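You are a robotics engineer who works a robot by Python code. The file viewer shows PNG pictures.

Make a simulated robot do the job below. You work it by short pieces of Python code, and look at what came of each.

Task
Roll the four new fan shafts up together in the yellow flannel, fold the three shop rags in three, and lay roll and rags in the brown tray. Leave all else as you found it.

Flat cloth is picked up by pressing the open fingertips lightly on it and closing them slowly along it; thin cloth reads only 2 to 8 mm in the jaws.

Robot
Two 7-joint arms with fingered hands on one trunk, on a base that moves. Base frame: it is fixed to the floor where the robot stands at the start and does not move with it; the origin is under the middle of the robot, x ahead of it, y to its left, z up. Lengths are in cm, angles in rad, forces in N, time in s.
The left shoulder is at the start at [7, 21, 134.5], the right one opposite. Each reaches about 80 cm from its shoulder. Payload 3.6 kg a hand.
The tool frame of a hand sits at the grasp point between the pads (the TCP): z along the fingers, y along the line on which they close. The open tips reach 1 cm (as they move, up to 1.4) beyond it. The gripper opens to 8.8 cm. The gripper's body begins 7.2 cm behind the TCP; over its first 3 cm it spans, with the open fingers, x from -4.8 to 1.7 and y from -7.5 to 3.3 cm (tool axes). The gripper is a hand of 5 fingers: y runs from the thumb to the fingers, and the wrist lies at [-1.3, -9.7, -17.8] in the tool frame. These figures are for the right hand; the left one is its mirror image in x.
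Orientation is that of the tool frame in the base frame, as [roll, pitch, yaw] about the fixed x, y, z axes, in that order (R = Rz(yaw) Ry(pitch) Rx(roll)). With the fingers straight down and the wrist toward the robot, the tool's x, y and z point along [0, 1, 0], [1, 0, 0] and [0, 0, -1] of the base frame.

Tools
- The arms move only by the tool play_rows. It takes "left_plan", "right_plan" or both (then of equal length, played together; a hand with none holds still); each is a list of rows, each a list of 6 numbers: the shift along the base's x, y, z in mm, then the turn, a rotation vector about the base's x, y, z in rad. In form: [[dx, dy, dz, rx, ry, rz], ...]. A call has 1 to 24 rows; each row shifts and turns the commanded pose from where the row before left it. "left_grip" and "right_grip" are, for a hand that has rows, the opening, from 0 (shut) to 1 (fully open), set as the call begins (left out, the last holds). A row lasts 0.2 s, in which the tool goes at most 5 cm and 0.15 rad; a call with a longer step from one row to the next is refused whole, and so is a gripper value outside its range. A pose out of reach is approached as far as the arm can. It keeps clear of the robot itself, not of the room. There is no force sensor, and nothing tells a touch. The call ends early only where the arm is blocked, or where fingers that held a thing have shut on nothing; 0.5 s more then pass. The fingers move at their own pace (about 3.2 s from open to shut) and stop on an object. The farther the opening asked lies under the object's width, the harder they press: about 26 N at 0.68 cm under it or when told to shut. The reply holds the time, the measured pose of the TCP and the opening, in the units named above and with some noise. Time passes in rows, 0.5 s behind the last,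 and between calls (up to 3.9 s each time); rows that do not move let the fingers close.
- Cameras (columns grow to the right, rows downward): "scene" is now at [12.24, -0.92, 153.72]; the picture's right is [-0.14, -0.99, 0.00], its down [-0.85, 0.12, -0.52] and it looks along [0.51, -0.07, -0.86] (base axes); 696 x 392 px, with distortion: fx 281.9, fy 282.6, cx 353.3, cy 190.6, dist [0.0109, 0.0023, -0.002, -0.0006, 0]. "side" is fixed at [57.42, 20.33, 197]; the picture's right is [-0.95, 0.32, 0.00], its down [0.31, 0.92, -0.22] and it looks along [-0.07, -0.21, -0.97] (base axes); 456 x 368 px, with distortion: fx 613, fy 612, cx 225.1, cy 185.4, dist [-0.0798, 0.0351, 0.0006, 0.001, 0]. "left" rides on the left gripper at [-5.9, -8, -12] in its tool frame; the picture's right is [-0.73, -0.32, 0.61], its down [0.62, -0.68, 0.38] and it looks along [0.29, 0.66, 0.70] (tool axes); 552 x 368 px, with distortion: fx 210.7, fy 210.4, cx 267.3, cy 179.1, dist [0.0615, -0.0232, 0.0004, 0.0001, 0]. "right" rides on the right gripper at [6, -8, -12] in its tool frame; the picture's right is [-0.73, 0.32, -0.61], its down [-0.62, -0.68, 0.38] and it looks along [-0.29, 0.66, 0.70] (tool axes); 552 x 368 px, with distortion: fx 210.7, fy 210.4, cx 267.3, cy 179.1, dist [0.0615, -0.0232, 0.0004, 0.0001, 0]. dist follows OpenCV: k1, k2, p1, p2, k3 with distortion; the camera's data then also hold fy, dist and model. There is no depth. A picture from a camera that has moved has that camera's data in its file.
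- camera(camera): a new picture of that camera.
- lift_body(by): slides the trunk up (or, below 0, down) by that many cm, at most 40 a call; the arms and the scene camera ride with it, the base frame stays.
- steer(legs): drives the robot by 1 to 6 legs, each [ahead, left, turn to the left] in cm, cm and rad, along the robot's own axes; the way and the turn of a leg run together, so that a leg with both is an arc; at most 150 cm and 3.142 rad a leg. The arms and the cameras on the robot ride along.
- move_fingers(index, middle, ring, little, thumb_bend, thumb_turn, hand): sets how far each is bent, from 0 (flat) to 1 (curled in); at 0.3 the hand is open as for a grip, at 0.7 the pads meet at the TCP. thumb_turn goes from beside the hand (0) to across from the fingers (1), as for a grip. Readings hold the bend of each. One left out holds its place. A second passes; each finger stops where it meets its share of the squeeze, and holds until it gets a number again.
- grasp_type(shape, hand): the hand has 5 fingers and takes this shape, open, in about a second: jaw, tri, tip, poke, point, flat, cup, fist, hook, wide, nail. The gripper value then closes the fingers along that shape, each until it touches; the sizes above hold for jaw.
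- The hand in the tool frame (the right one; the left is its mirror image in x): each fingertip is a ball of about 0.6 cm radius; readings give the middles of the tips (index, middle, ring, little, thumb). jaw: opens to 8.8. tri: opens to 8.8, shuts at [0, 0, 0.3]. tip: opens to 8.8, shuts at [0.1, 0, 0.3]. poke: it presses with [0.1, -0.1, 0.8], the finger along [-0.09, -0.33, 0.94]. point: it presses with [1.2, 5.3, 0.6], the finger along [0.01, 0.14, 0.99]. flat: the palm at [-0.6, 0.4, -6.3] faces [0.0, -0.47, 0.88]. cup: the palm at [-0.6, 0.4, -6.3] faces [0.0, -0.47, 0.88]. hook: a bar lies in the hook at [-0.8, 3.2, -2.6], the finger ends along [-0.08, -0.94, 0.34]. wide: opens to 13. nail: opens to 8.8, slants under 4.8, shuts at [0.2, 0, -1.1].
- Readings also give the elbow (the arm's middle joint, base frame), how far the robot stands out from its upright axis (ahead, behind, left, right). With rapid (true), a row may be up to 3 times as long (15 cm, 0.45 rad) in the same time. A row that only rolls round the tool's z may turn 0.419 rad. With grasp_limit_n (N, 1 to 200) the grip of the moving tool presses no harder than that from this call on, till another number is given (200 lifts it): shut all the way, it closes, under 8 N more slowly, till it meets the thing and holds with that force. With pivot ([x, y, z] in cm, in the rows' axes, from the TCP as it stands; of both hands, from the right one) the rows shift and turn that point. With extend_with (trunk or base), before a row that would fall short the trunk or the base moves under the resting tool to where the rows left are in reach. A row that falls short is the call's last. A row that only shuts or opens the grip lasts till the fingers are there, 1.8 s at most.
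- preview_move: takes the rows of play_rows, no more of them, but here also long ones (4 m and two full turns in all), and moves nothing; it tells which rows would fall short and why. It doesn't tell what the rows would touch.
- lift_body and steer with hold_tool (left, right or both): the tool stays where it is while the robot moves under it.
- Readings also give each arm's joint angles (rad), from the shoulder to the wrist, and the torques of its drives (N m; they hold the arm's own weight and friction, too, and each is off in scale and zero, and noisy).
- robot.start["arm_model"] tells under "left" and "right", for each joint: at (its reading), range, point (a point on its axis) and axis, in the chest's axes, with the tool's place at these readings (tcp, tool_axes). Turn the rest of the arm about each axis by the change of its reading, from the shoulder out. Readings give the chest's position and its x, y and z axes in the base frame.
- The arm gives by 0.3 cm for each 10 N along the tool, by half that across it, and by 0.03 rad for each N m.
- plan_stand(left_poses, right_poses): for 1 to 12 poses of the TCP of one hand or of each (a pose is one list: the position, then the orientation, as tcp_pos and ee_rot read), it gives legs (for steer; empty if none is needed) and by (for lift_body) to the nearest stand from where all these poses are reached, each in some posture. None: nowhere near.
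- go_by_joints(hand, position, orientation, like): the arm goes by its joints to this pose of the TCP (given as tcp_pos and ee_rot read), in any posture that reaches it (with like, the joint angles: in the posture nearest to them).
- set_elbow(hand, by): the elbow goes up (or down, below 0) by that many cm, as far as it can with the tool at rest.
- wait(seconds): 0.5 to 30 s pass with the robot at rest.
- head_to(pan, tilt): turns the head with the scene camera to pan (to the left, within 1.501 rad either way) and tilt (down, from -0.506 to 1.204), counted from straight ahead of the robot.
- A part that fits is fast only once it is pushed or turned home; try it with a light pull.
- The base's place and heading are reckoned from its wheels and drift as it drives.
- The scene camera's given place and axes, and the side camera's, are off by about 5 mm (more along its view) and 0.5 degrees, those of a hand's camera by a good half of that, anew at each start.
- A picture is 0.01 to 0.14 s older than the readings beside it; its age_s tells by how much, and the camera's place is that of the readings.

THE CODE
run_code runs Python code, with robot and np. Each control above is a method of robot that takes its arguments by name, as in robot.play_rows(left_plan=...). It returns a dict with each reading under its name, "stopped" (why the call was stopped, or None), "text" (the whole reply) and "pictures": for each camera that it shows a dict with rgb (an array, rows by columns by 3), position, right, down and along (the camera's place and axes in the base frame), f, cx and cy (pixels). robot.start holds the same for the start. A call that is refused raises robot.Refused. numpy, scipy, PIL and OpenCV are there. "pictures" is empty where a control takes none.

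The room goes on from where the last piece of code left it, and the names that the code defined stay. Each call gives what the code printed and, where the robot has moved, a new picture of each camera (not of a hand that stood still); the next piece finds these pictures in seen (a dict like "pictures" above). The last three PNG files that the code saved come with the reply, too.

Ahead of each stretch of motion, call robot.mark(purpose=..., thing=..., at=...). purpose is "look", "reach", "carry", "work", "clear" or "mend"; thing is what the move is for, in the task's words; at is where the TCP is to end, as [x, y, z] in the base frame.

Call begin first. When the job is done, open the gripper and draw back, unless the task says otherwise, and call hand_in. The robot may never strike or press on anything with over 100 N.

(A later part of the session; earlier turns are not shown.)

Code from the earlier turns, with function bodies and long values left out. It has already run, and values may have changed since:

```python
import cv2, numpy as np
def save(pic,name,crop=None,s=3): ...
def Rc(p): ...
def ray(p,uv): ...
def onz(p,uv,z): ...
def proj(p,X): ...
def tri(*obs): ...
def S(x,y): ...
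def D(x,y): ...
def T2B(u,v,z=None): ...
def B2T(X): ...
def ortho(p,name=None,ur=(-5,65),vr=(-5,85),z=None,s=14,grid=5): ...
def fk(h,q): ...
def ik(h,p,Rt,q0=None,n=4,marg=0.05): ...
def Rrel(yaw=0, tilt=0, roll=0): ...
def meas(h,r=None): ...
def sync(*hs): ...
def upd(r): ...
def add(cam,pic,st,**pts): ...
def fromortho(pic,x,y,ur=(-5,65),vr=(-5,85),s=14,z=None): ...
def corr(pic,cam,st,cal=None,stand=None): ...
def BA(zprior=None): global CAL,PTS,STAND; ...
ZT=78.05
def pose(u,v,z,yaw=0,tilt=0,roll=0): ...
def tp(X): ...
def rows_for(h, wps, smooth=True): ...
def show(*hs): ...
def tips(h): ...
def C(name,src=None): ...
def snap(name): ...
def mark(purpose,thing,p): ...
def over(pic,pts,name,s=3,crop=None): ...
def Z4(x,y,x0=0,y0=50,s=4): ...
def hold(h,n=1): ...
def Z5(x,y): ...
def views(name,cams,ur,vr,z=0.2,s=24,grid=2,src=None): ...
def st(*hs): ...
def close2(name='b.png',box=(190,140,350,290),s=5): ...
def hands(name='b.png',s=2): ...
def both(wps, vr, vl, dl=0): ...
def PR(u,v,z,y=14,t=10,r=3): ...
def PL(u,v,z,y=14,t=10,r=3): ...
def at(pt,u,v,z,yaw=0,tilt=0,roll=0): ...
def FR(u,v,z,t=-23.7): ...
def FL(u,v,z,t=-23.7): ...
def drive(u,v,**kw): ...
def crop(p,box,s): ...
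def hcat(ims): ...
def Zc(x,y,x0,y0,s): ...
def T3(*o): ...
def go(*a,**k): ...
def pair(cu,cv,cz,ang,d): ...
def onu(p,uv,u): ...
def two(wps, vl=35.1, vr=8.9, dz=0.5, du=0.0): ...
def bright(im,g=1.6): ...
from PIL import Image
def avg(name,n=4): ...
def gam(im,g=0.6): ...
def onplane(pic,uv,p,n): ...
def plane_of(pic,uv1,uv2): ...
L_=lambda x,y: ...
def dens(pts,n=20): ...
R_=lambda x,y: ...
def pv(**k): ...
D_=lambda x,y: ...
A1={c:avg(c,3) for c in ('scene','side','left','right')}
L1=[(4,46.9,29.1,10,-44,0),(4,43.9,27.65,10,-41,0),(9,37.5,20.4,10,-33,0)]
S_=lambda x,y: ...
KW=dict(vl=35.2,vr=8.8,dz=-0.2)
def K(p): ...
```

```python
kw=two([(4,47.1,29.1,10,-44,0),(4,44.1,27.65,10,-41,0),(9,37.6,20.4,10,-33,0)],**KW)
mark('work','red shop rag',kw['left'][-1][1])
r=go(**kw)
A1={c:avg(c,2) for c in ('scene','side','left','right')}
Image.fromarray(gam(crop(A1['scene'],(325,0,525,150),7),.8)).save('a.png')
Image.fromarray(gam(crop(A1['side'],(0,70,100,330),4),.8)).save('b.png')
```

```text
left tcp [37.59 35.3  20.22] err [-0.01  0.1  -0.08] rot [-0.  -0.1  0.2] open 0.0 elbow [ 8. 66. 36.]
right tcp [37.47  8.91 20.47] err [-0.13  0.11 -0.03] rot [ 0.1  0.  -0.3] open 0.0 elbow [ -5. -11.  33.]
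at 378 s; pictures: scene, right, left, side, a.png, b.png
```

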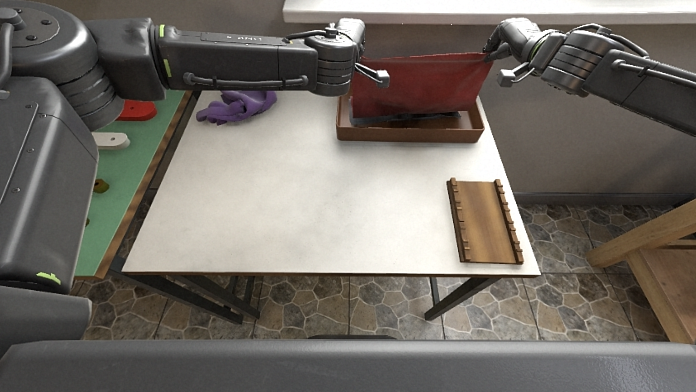

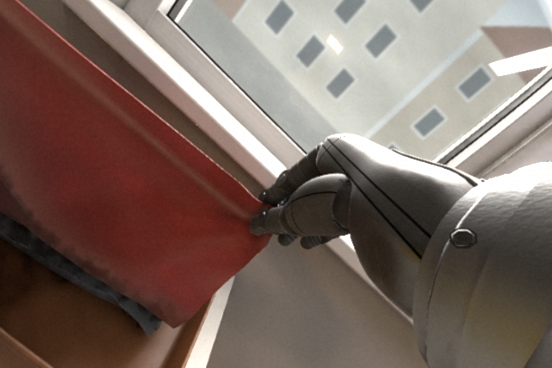

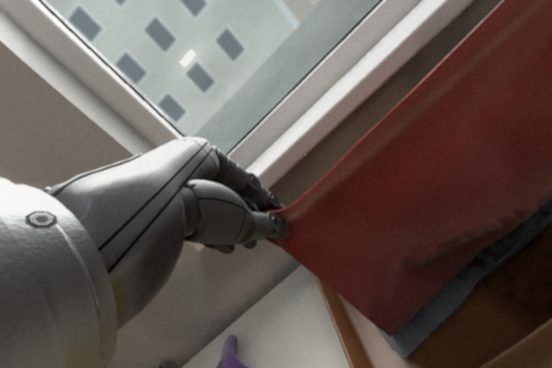

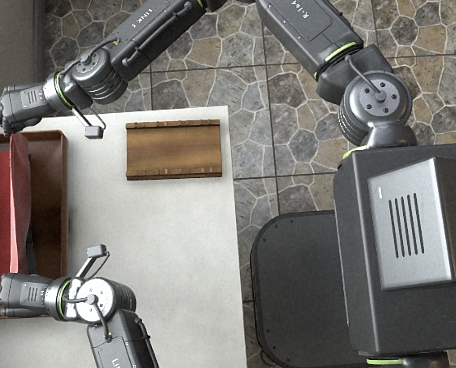

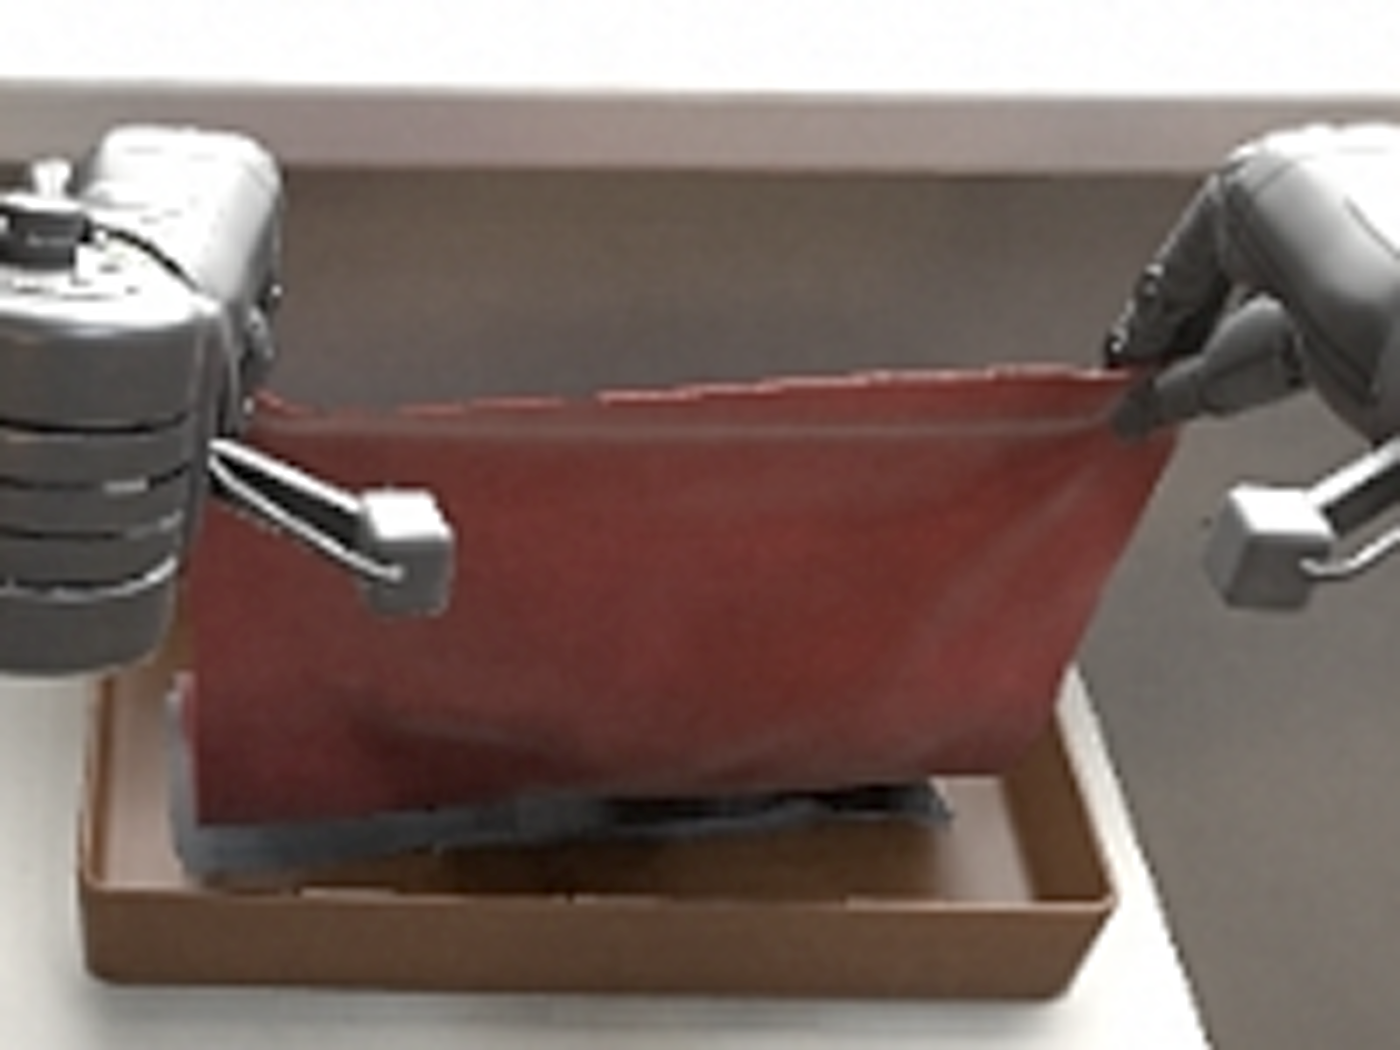

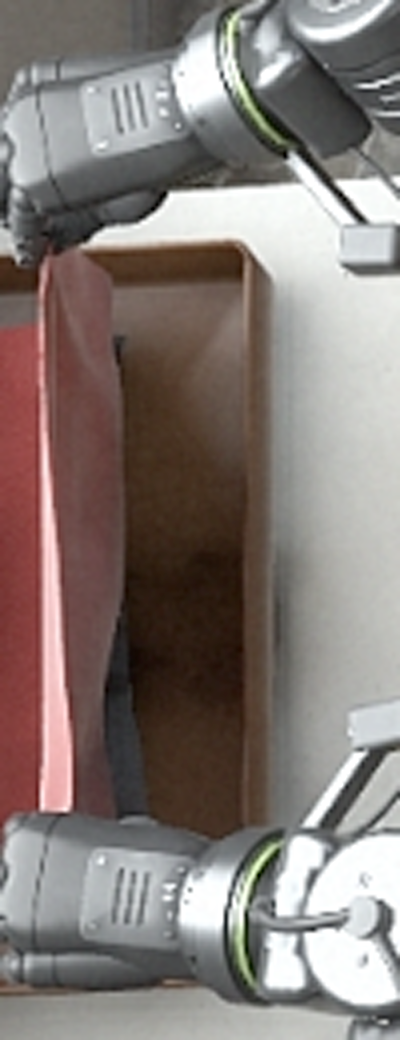

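```python
S_=lambda x,y:(A1['scene'],Zc(x,y,325,0,7));D_=lambda x,y:(A1['side'],Zc(x,y,0,70,4))
for s in [(185,700),(198,825),(400,812),(600,793),(800,783),(1005,773)]:
    print(s,tp(onz(*S_(*s),ZT+1.8)))
for s in [(110,285),(122,440),(122,560),(105,670),(112,800),(0,330)]:
    print(s,tp(onz(*D_(*s),ZT+3.5)),tp(onz(*D_(*s),ZT+6)))
Image.fromarray(hcat([gam(crop(A1['left'],(290,200,552,368),3)),gam(crop(A1['right'],(0,190,262,368),3))])).save('b.png')
Image.fromarray(gam(crop(A1['scene'],(335,75,385,135),14),.7)).save('a.png')
```

```text
(185, 700) [46.93 36.32  1.8 ]
(198, 825) [40.04 35.81  1.8 ]
(400, 812) [40.75 28.21  1.8 ]
(600, 793) [41.78 20.59  1.8 ]
(800, 783) [42.32 12.93  1.8 ]
(1005, 773) [42.86  5.04  1.8 ]
(110, 285) [40.03  5.82  3.5 ] [39.23  6.64  6.  ]
(122, 440) [39.43 13.79  3.5 ] [38.65 14.44  6.  ]
(122, 560) [39.45 19.76  3.5 ] [38.66 20.28  6.  ]
(105, 670) [40.3  25.06  3.5 ] [39.5  25.47  6.  ]
(112, 800) [40.   31.29  3.5 ] [39.21 31.57  6.  ]
(0, 330) [45.54  7.72  3.5 ] [44.63  8.5   6.  ]
at 378 s; pictures: b.png, a.png
```

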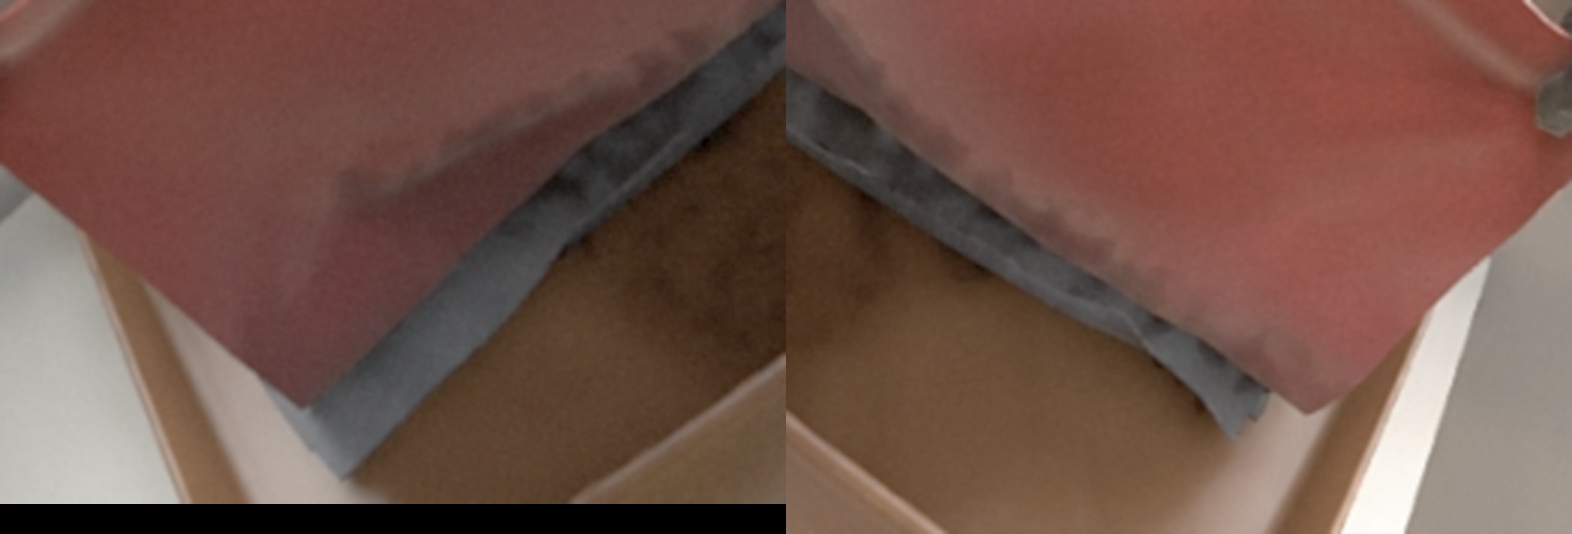

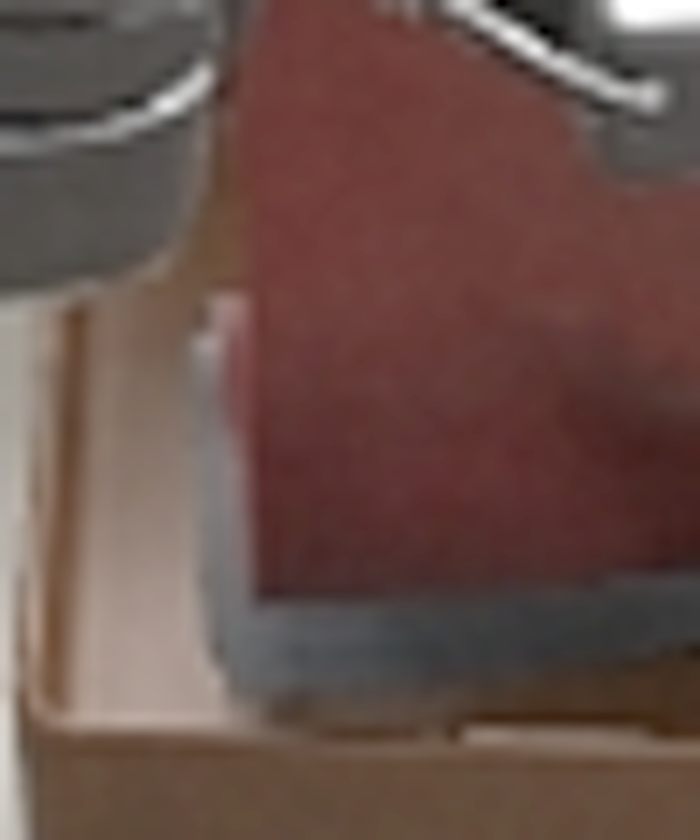

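```python
kw=two([(3,39.5,20.1,10,-33,0),(4,42.9,17.2,10,-33,0),(8,49.2,10.9,10,-33,0)],**KW)
assert 'every row' in pv(**kw)[0]
mark('work','red shop rag',kw['left'][-1][1])
r=go(**kw)
A1={c:avg(c,2) for c in ('scene','side','left','right')}
Image.fromarray(gam(crop(A1['scene'],(325,30,525,150),7),.8)).save('a.png')
Image.fromarray(hcat([gam(crop(A1['left'],(230,140,552,368),2.5)),gam(crop(A1['right'],(0,140,322,368),2.5))])).save('b.png')
```

```text
left tcp [49.21 35.2  10.72] err [ 0.01 -0.   -0.08] rot [0.  0.  0.2] open 0.0 elbow [ 9. 57. 29.]
right tcp [49.11  8.86 10.99] err [-0.09  0.06 -0.01] rot [ 0.1  0.  -0.2] open 0.0 elbow [ 4. -2. 29.]
at 382 s; pictures: scene, right, left, side, a.png, b.png
```

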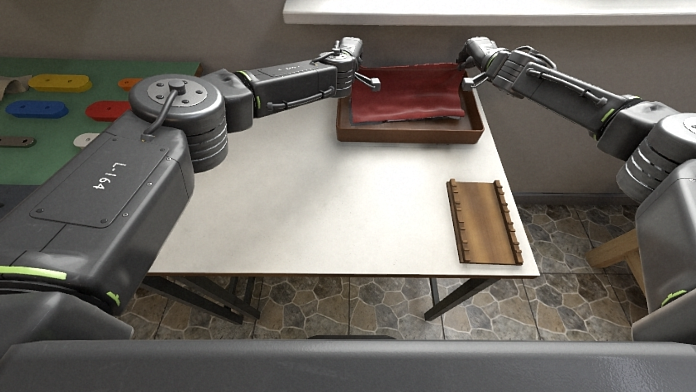

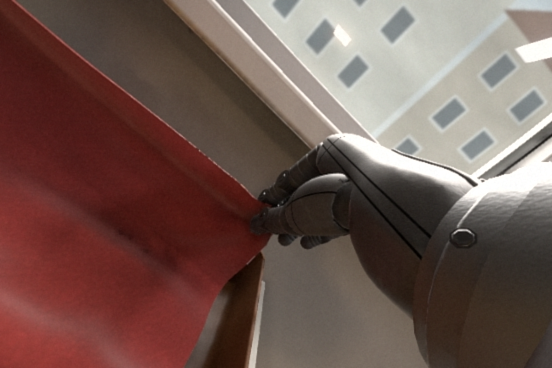

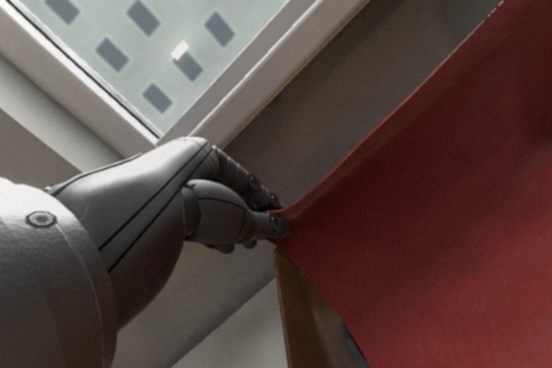

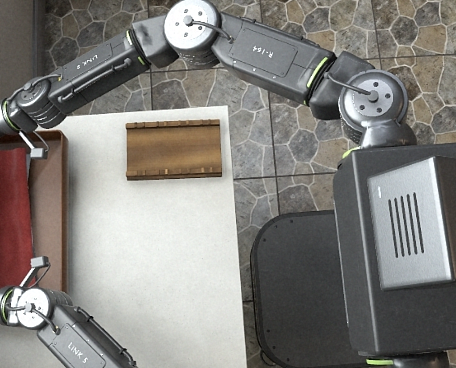

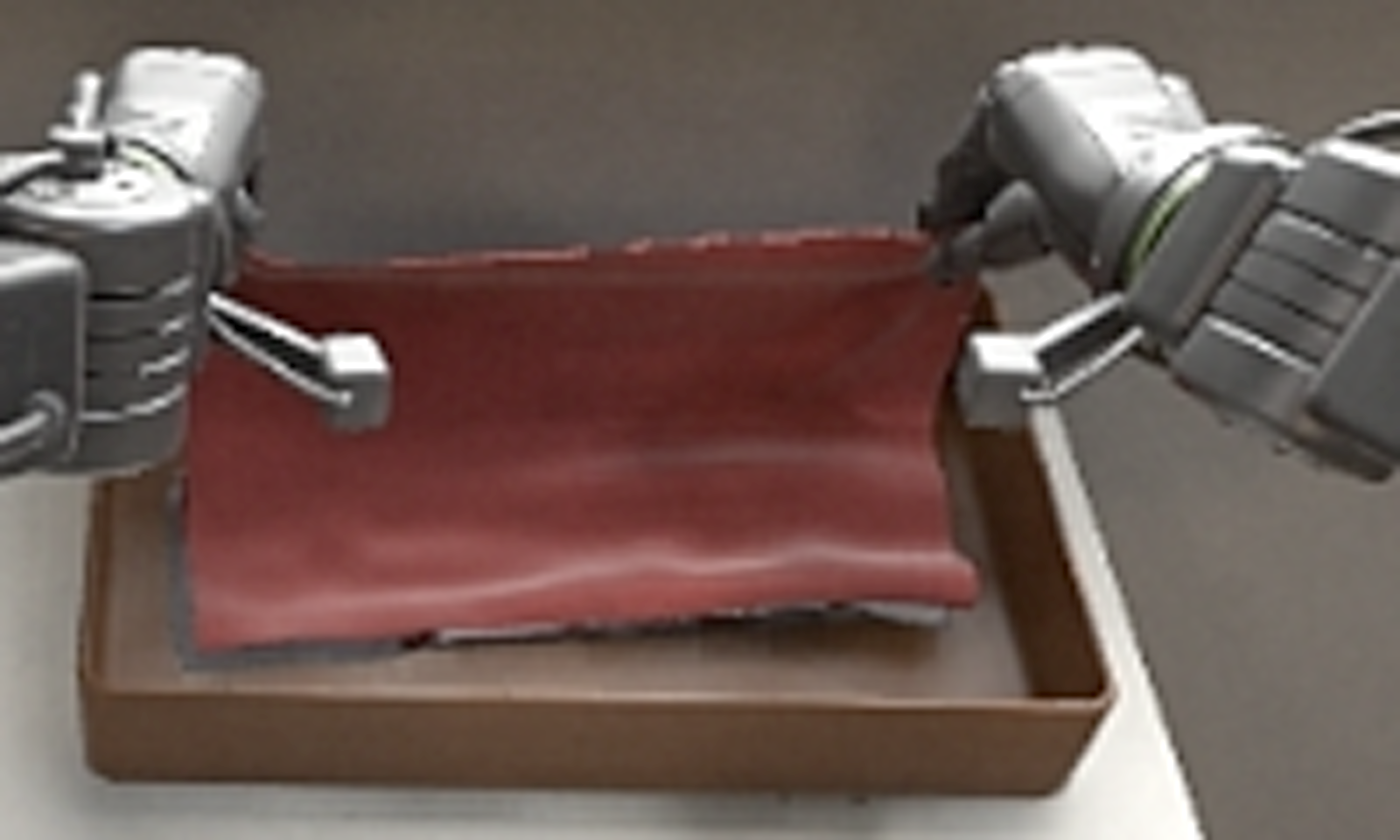

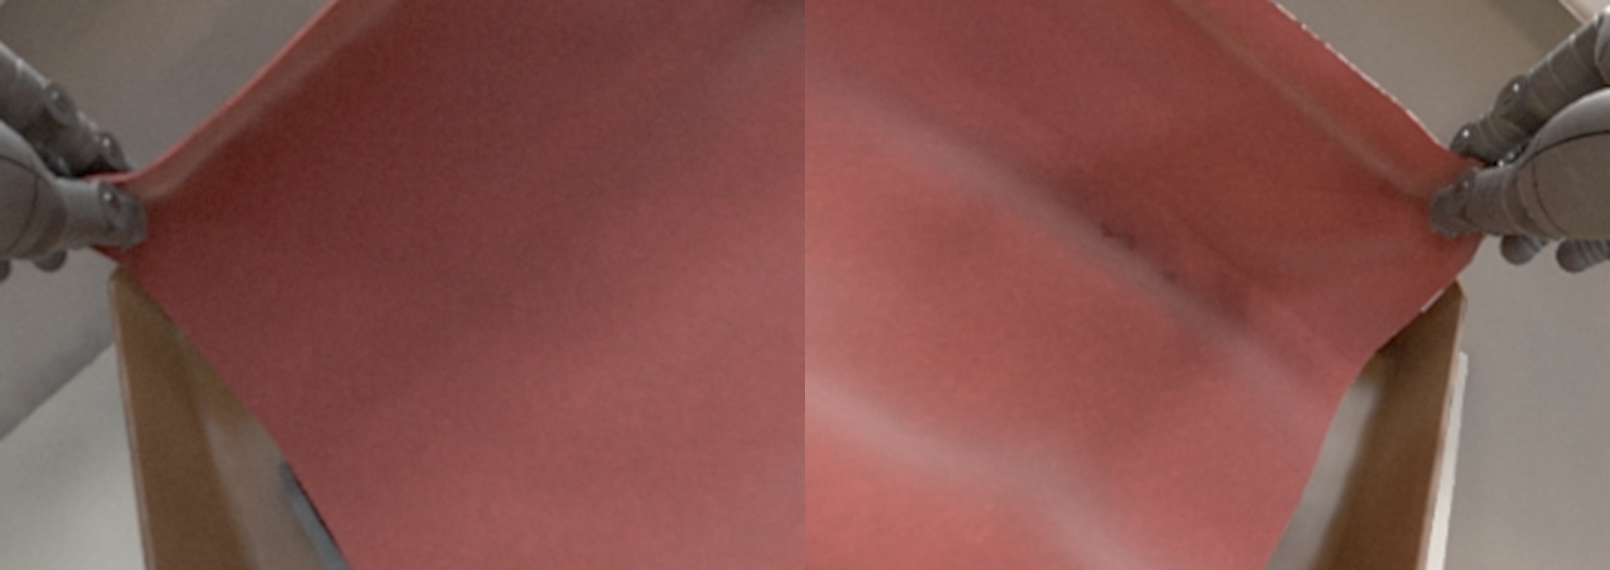

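```python
S_=lambda x,y:(A1['scene'],Zc(x,y,325,30,7));D_=lambda x,y:(A1['side'],Zc(x,y,0,70,4))
Image.fromarray(gam(crop(A1['side'],(0,130,80,330),5),.8)).save('b.png')
for s in [(200,648),(400,638),(600,620),(800,603),(975,605)]:
    print(s,tp(onz(*S_(*s),ZT+1.8)))
# side edges in 3D
Rr=lambda x,y:(A1['right'],Zc(x-805,y,0,140,2.5));Ll=lambda x,y:(A1['left'],Zc(x,y,230,140,2.5))
rc=dens([(1478,255),(1425,310),(1365,362),(1330,430),(1300,500),(1265,568)],20)
for s in [(975,300),(950,350),(935,410),(940,470),(950,530)]:
    res=[tri(Rr(*q),S_(*s)) for q in rc];i=int(np.argmin([r[1][0] for r in res]));print(s,rc[i].round(),tp(res[i][0]),res[i][1])
for q in [(125,265),(185,330),(245,410),(290,470),(345,565)]:
    print(q,onplane(*Ll(*q),np.array([0,36.1,0]),np.array([0,1.,0])))
```

```text
(200, 648) [38.67 35.72  1.8 ]
(400, 638) [39.21 28.27  1.8 ]
(600, 620) [40.17 20.71  1.8 ]
(800, 603) [41.07 13.06  1.8 ]
(975, 605) [40.96  6.49  1.8 ]
(975, 300) [1462.  272.] [47.52  7.92 10.05] [0.0, 0.0]
(950, 350) [1410.  323.] [52.5   5.97  4.33] [0.01, 0.01]
(935, 410) [1360.  372.] [49.31  7.09  4.02] [0.02, 0.02]
(940, 470) [1320.  454.] [47.38  6.84  2.73] [0.0, 0.0]
(950, 530) [1265.  568.] [44.71  6.8   2.1 ] [0.02, 0.02]
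(125, 265) [49.13 36.1   9.01]
(185, 330) [48.55 36.1   6.51]
(245, 410) [47.13 36.1   4.52]
(290, 470) [46.19 36.1   3.19]
(345, 565) [44.31 36.1   2.48]
at 382 s; pictures: b.png
```

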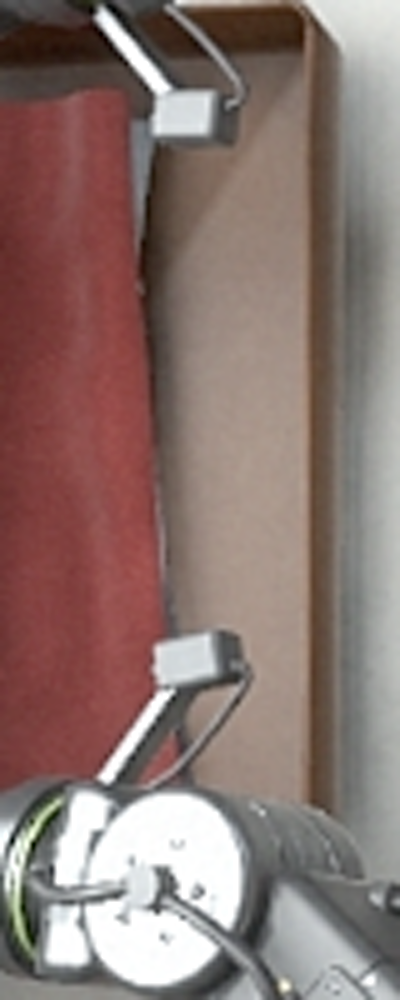

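```python
kw=two([(5,46.6,7.35,12,-27,-8),(6,42.9,4.2,15,-16,-18)],vl=35.15,vr=8.85,dz=0.0,du=-2.0)
assert 'every row' in pv(**kw)[0]
mark('work','red shop rag',kw['left'][-1][1])
r=go(**kw)
A1={c:avg(c,2) for c in ('scene','side','left','right')}
Image.fromarray(gam(crop(A1['scene'],(325,30,525,150),7),.8)).save('a.png')
Image.fromarray(hcat([gam(crop(A1['left'],(230,100,552,328),2.5)),gam(crop(A1['right'],(0,100,322,328),2.5))])).save('b.png')
Image.fromarray(gam(crop(A1['side'],(0,130,80,330),5),.8)).save('c.png')
st('left');st('right')
```

```text
left tcp [40.92 35.14  4.16] err [ 0.02 -0.01 -0.04] rot [ 0.  -0.2 -0.1] open 0.0 elbow [10. 56. 29.]
right tcp [42.74  8.92  4.12] err [-0.16  0.07 -0.08] rot [ 0.1 -0.1  0.1] open 0.0 elbow [ 4. -3. 29.]
left tips [[41.32, 34.45, 3.68], [41.35, 36.03, 3.98], [41.17, 37.39, 4.83], [41.28, 38.3, 6.12], [40.58, 35.13, 3.54]] tq [14.87, 0.41, 4.22, -2.4, -0.39, -0.6, -0.17]
right tips [[43.15, 9.48, 3.7], [42.96, 7.88, 4.03], [42.97, 6.74, 4.76], [43.01, 5.87, 6.15], [42.5, 8.78, 3.69]] tq [14.12, 2.23, 6.26, -0.76, -0.36, -0.47, -0.1]
at 384 s; pictures: scene, right, left, side, a.png, b.png, c.png
```

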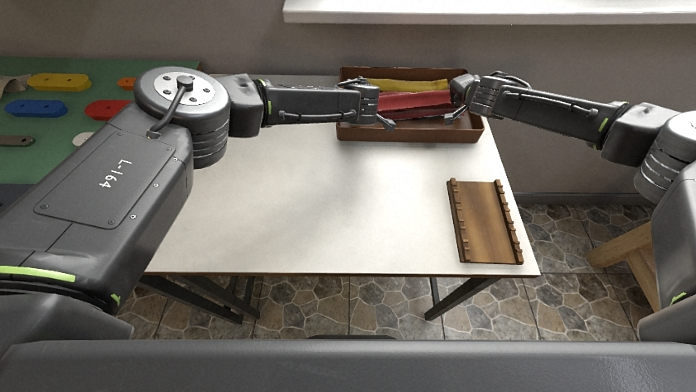

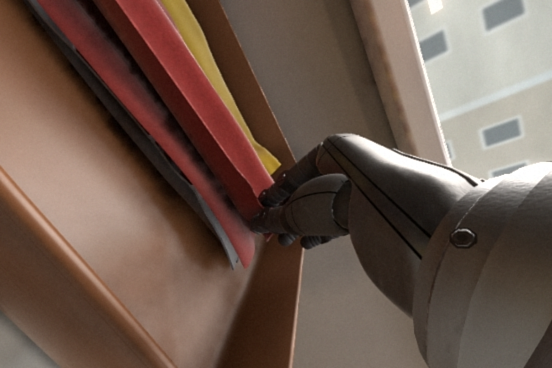

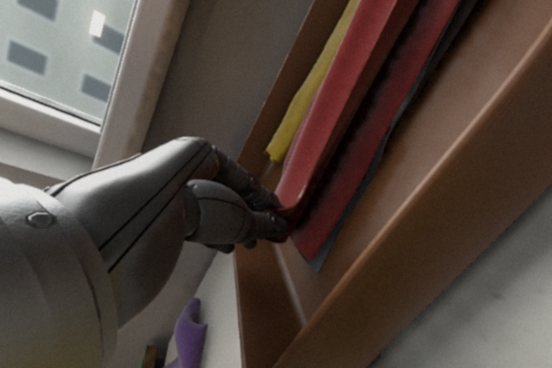

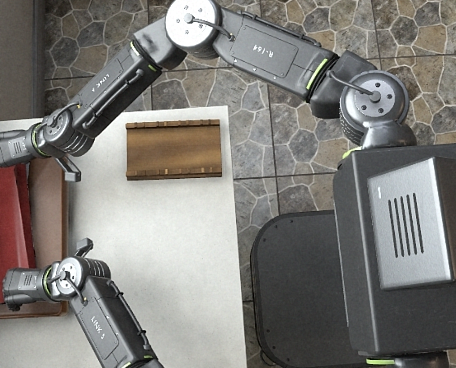

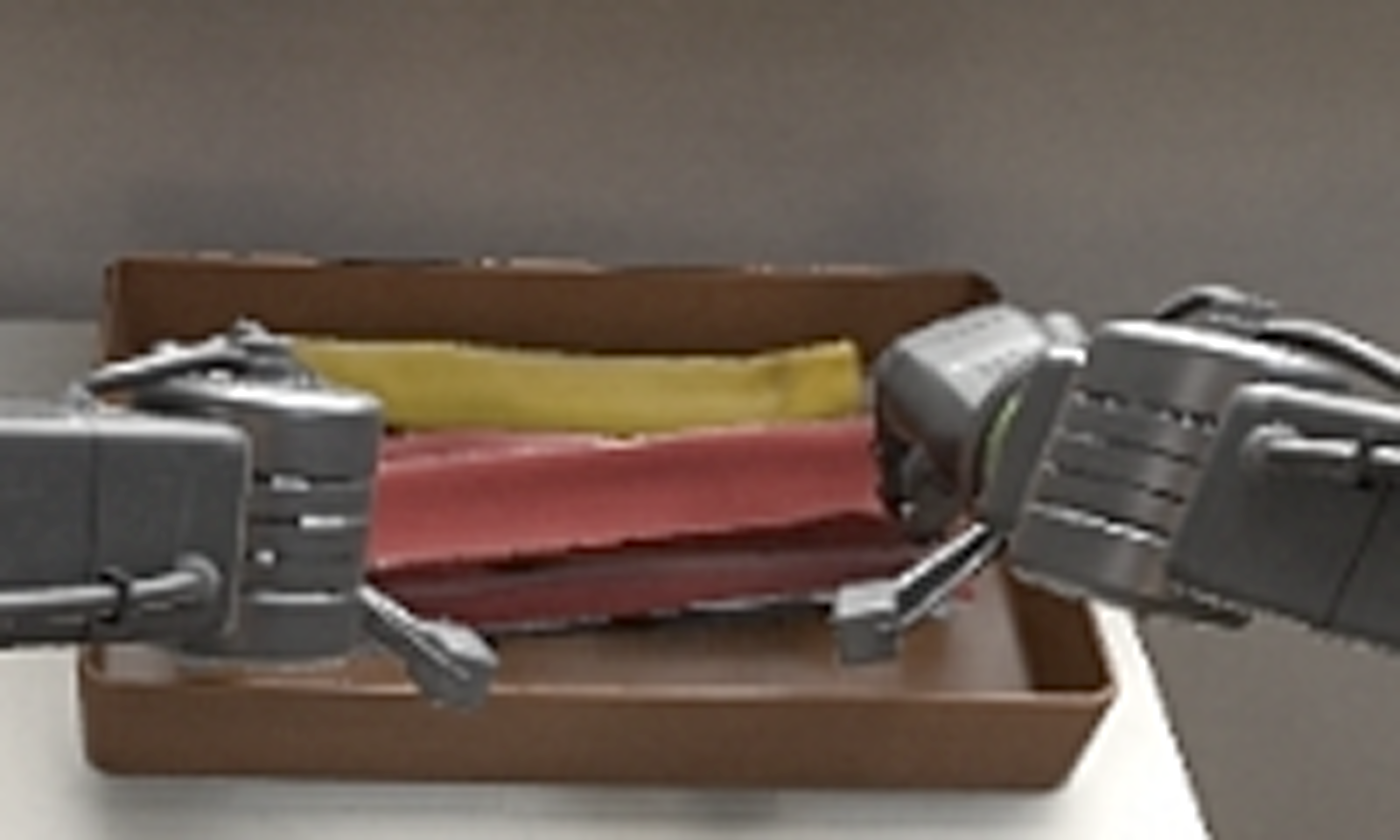

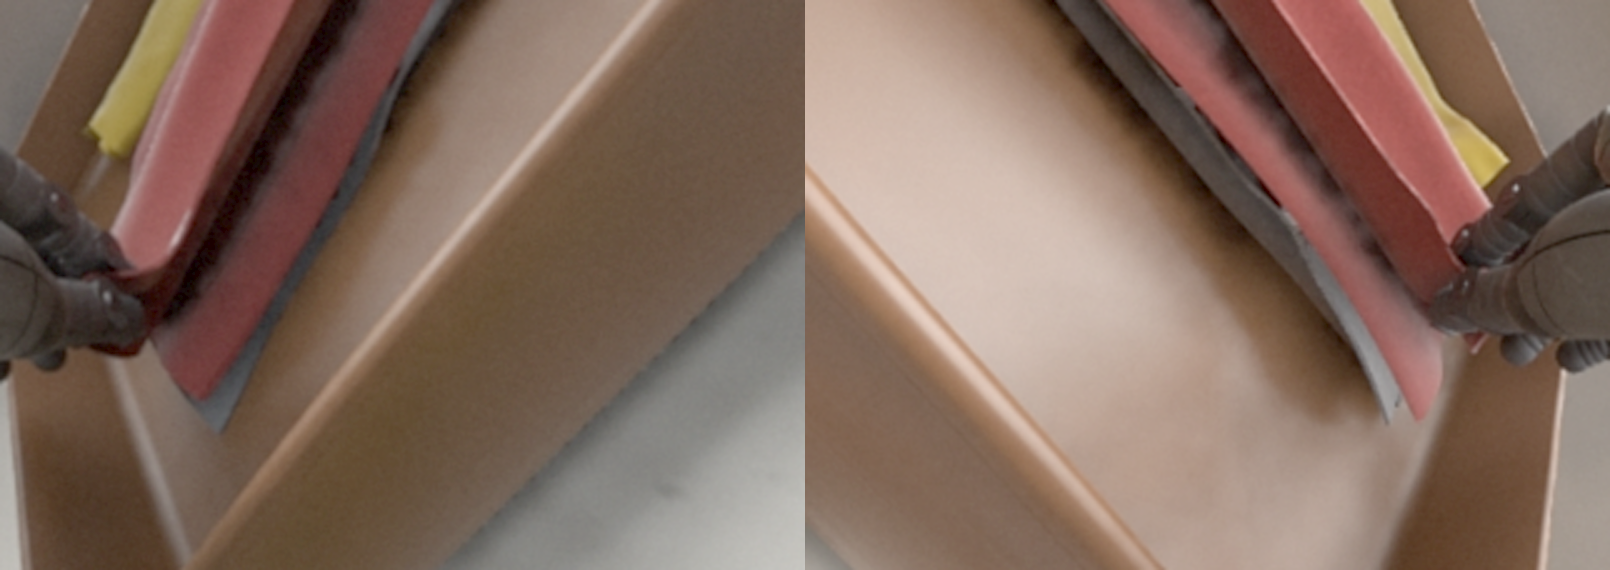

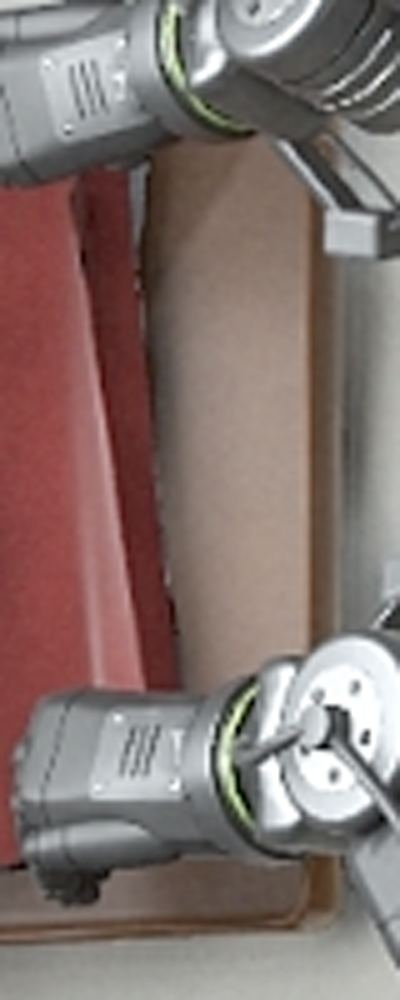

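```python
kw=two([(5,42.3,4.2,15,-16,-18)],vl=35.15,vr=8.85,dz=0.0,du=-2.0)
kw2=two([(3,41.4,6.5,15,-16,-18),(5,38.5,14,12,-16,-10)],vl=35.6,vr=8.4,dz=0.0,du=-2.0)
mark('clear','red shop rag',kw2['left'][-1][1])
r=go(lg=2.2,rg=2.2,**kw)
im1=hcat([gam(crop(snap('left'),(230,100,552,328),2.5)),gam(crop(snap('right'),(0,100,322,328),2.5))])
r=go(**kw2)
A1={c:avg(c,2) for c in ('scene','side','left','right')}
Image.fromarray(gam(crop(A1['scene'],(325,30,525,150),7),.8)).save('a.png')
Image.fromarray(np.vstack([im1,hcat([gam(crop(A1['left'],(230,100,552,328),2.5)),gam(crop(A1['right'],(0,100,322,328),2.5))])])).save('b.png')
```

```text
left tcp [40.32 35.15  4.08] err [ 0.02 -0.   -0.12] rot [ 0.2 -0.2 -0.2] open 2.2 elbow [10. 57. 30.]
right tcp [42.22  8.94  4.13] err [-0.08  0.09 -0.07] rot [-0.1 -0.1  0. ] open 2.09 elbow [ 3. -3. 29.]
left tcp [36.51 35.67 13.94] err [ 0.01  0.07 -0.06] rot [ 0.2 -0.2  0.2] open 2.2 elbow [ 9. 62. 36.]
right tcp [38.39  8.47 13.98] err [-0.11  0.07 -0.02] rot [-0.3 -0.2 -0.2] open 2.09 elbow [-0. -8. 34.]
at 388 s; pictures: scene, right, left, side, a.png, b.png
```

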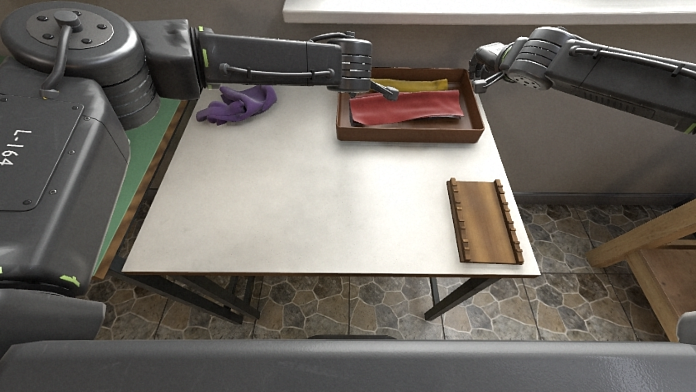

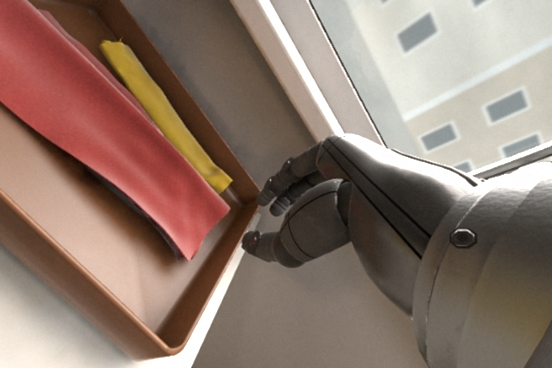

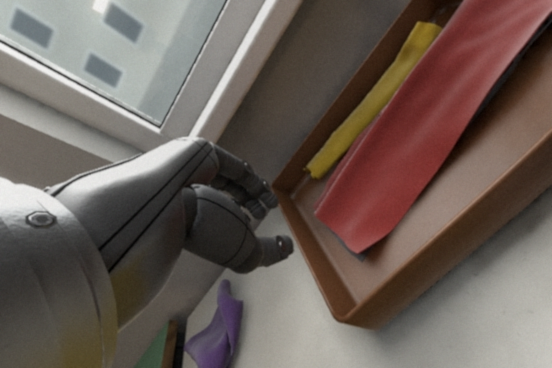

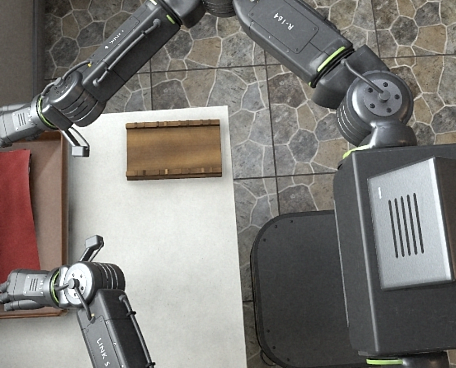

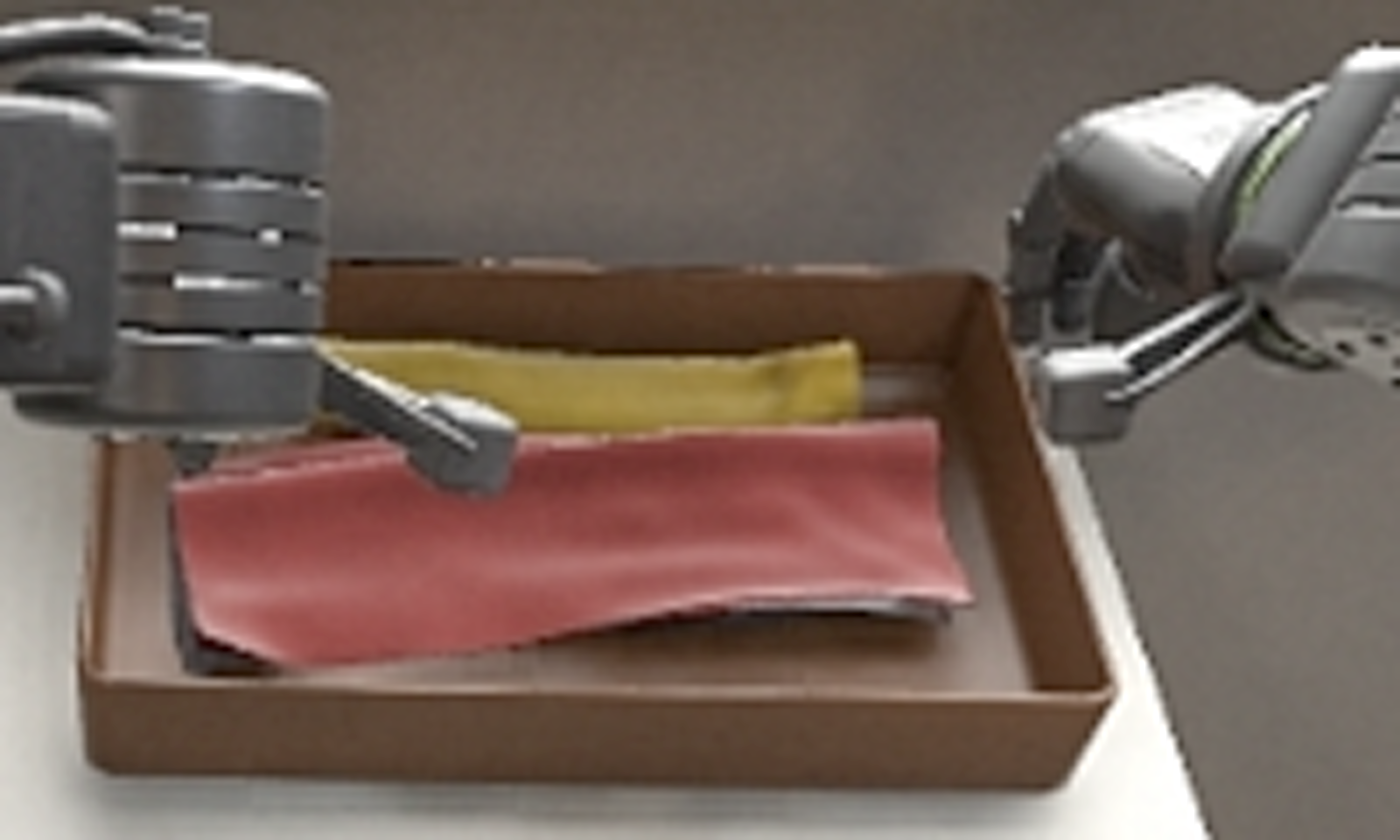

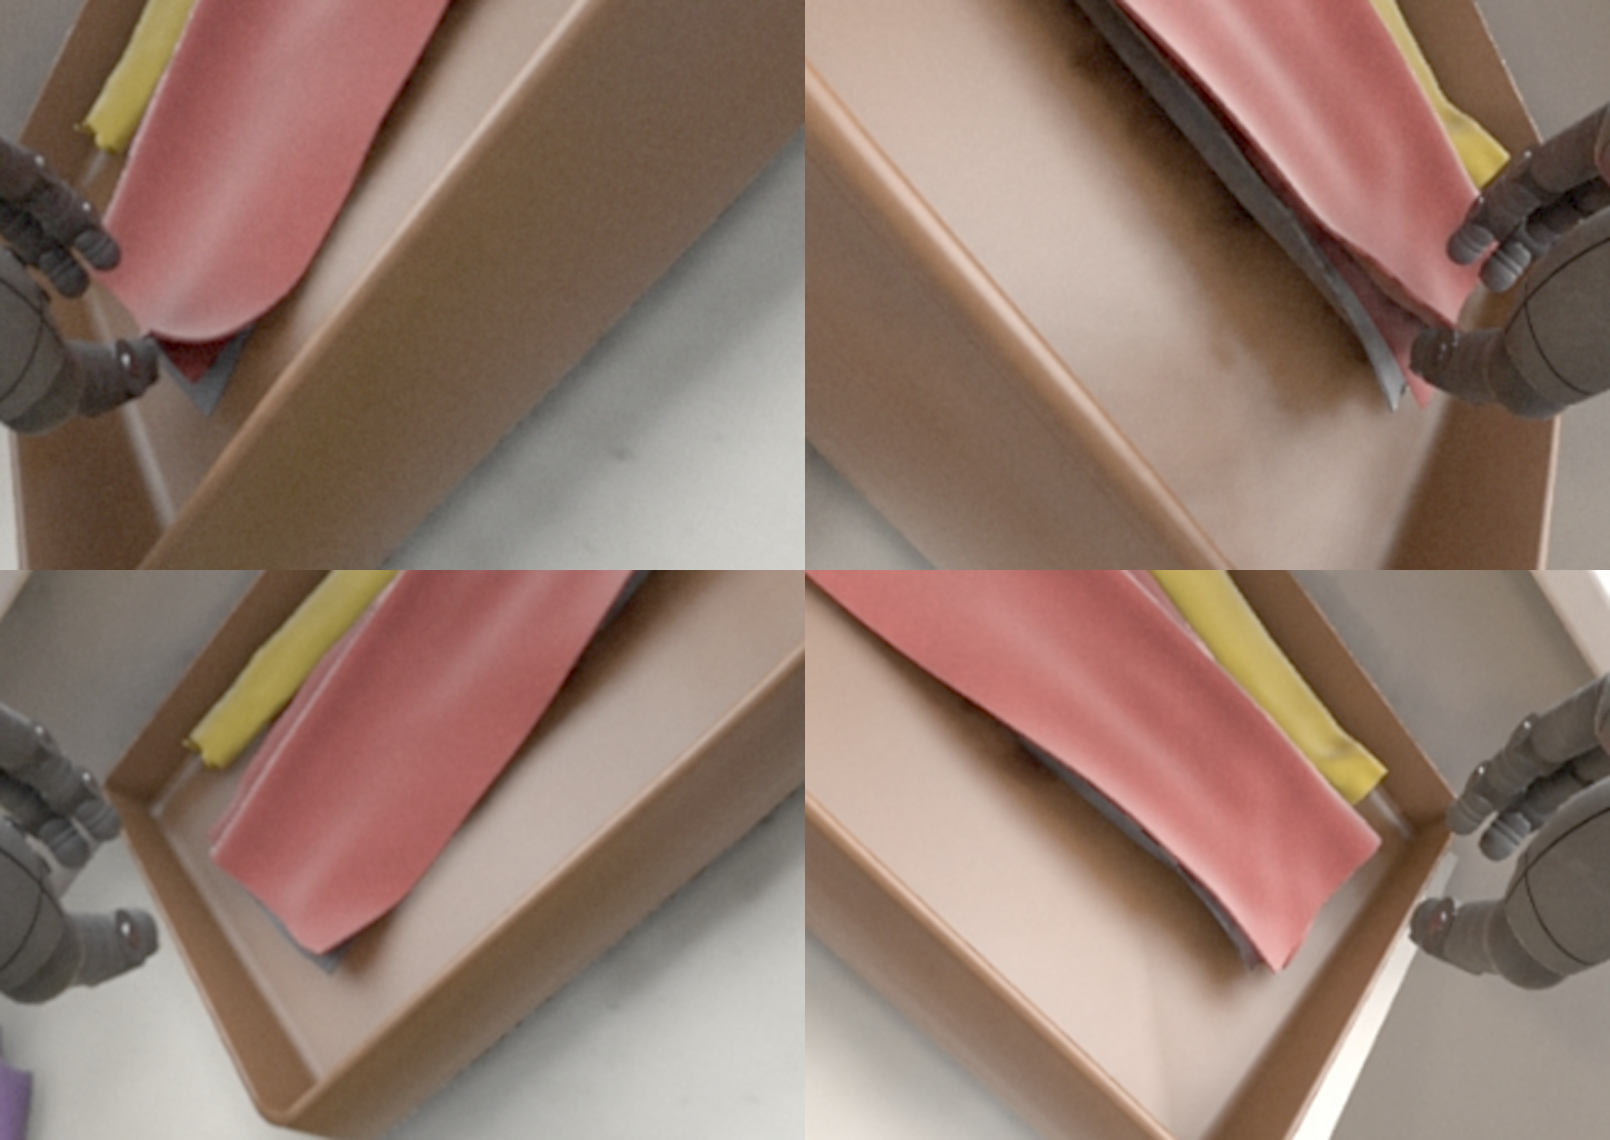

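```python
Ll=lambda x,y:(A1['left'],Zc(x,y-570,230,100,2.5));Rr=lambda x,y:(A1['right'],Zc(x-805,y-570,0,100,2.5));S_=lambda x,y:(A1['scene'],Zc(x,y,325,30,7))
T3(Ll(320,953),S_(200,630));T3(Ll(398,905),S_(297,668));T3(Ll(213,853),S_(176,487));T3(Ll(332,973),S_(187,672))
T3(Rr(1280,970),S_(973,602));T3(Rr(1382,842),S_(936,421))
Image.fromarray(hcat([gam(crop(A1['left'],(305,195,405,275),10),.7),gam(crop(A1['scene'],(342,92,392,135),14),.8)])).save('a.png')
views('b.png',['scene','right'],(32,58),(2,42),z=2.5,s=26,src=None) if False else None
Image.fromarray(np.vstack([ortho(A1[c],None,(33,57),(2,42),ZT+2.4,24,2) for c in ('scene','side')])).save('b.png')
```

```text
[38.08 35.62  2.78] [0.17, 0.17]
[38.03 32.19  1.18] [0.07, 0.07]
[46.81 36.69  2.15] [0.05, 0.05]
[38.41 36.25  0.58] [0.04, 0.04]
[40.36  6.94  2.22] [0.02, 0.02]
[48.76  7.13  3.72] [0.06, 0.06]
at 388 s; pictures: a.png, b.png
```

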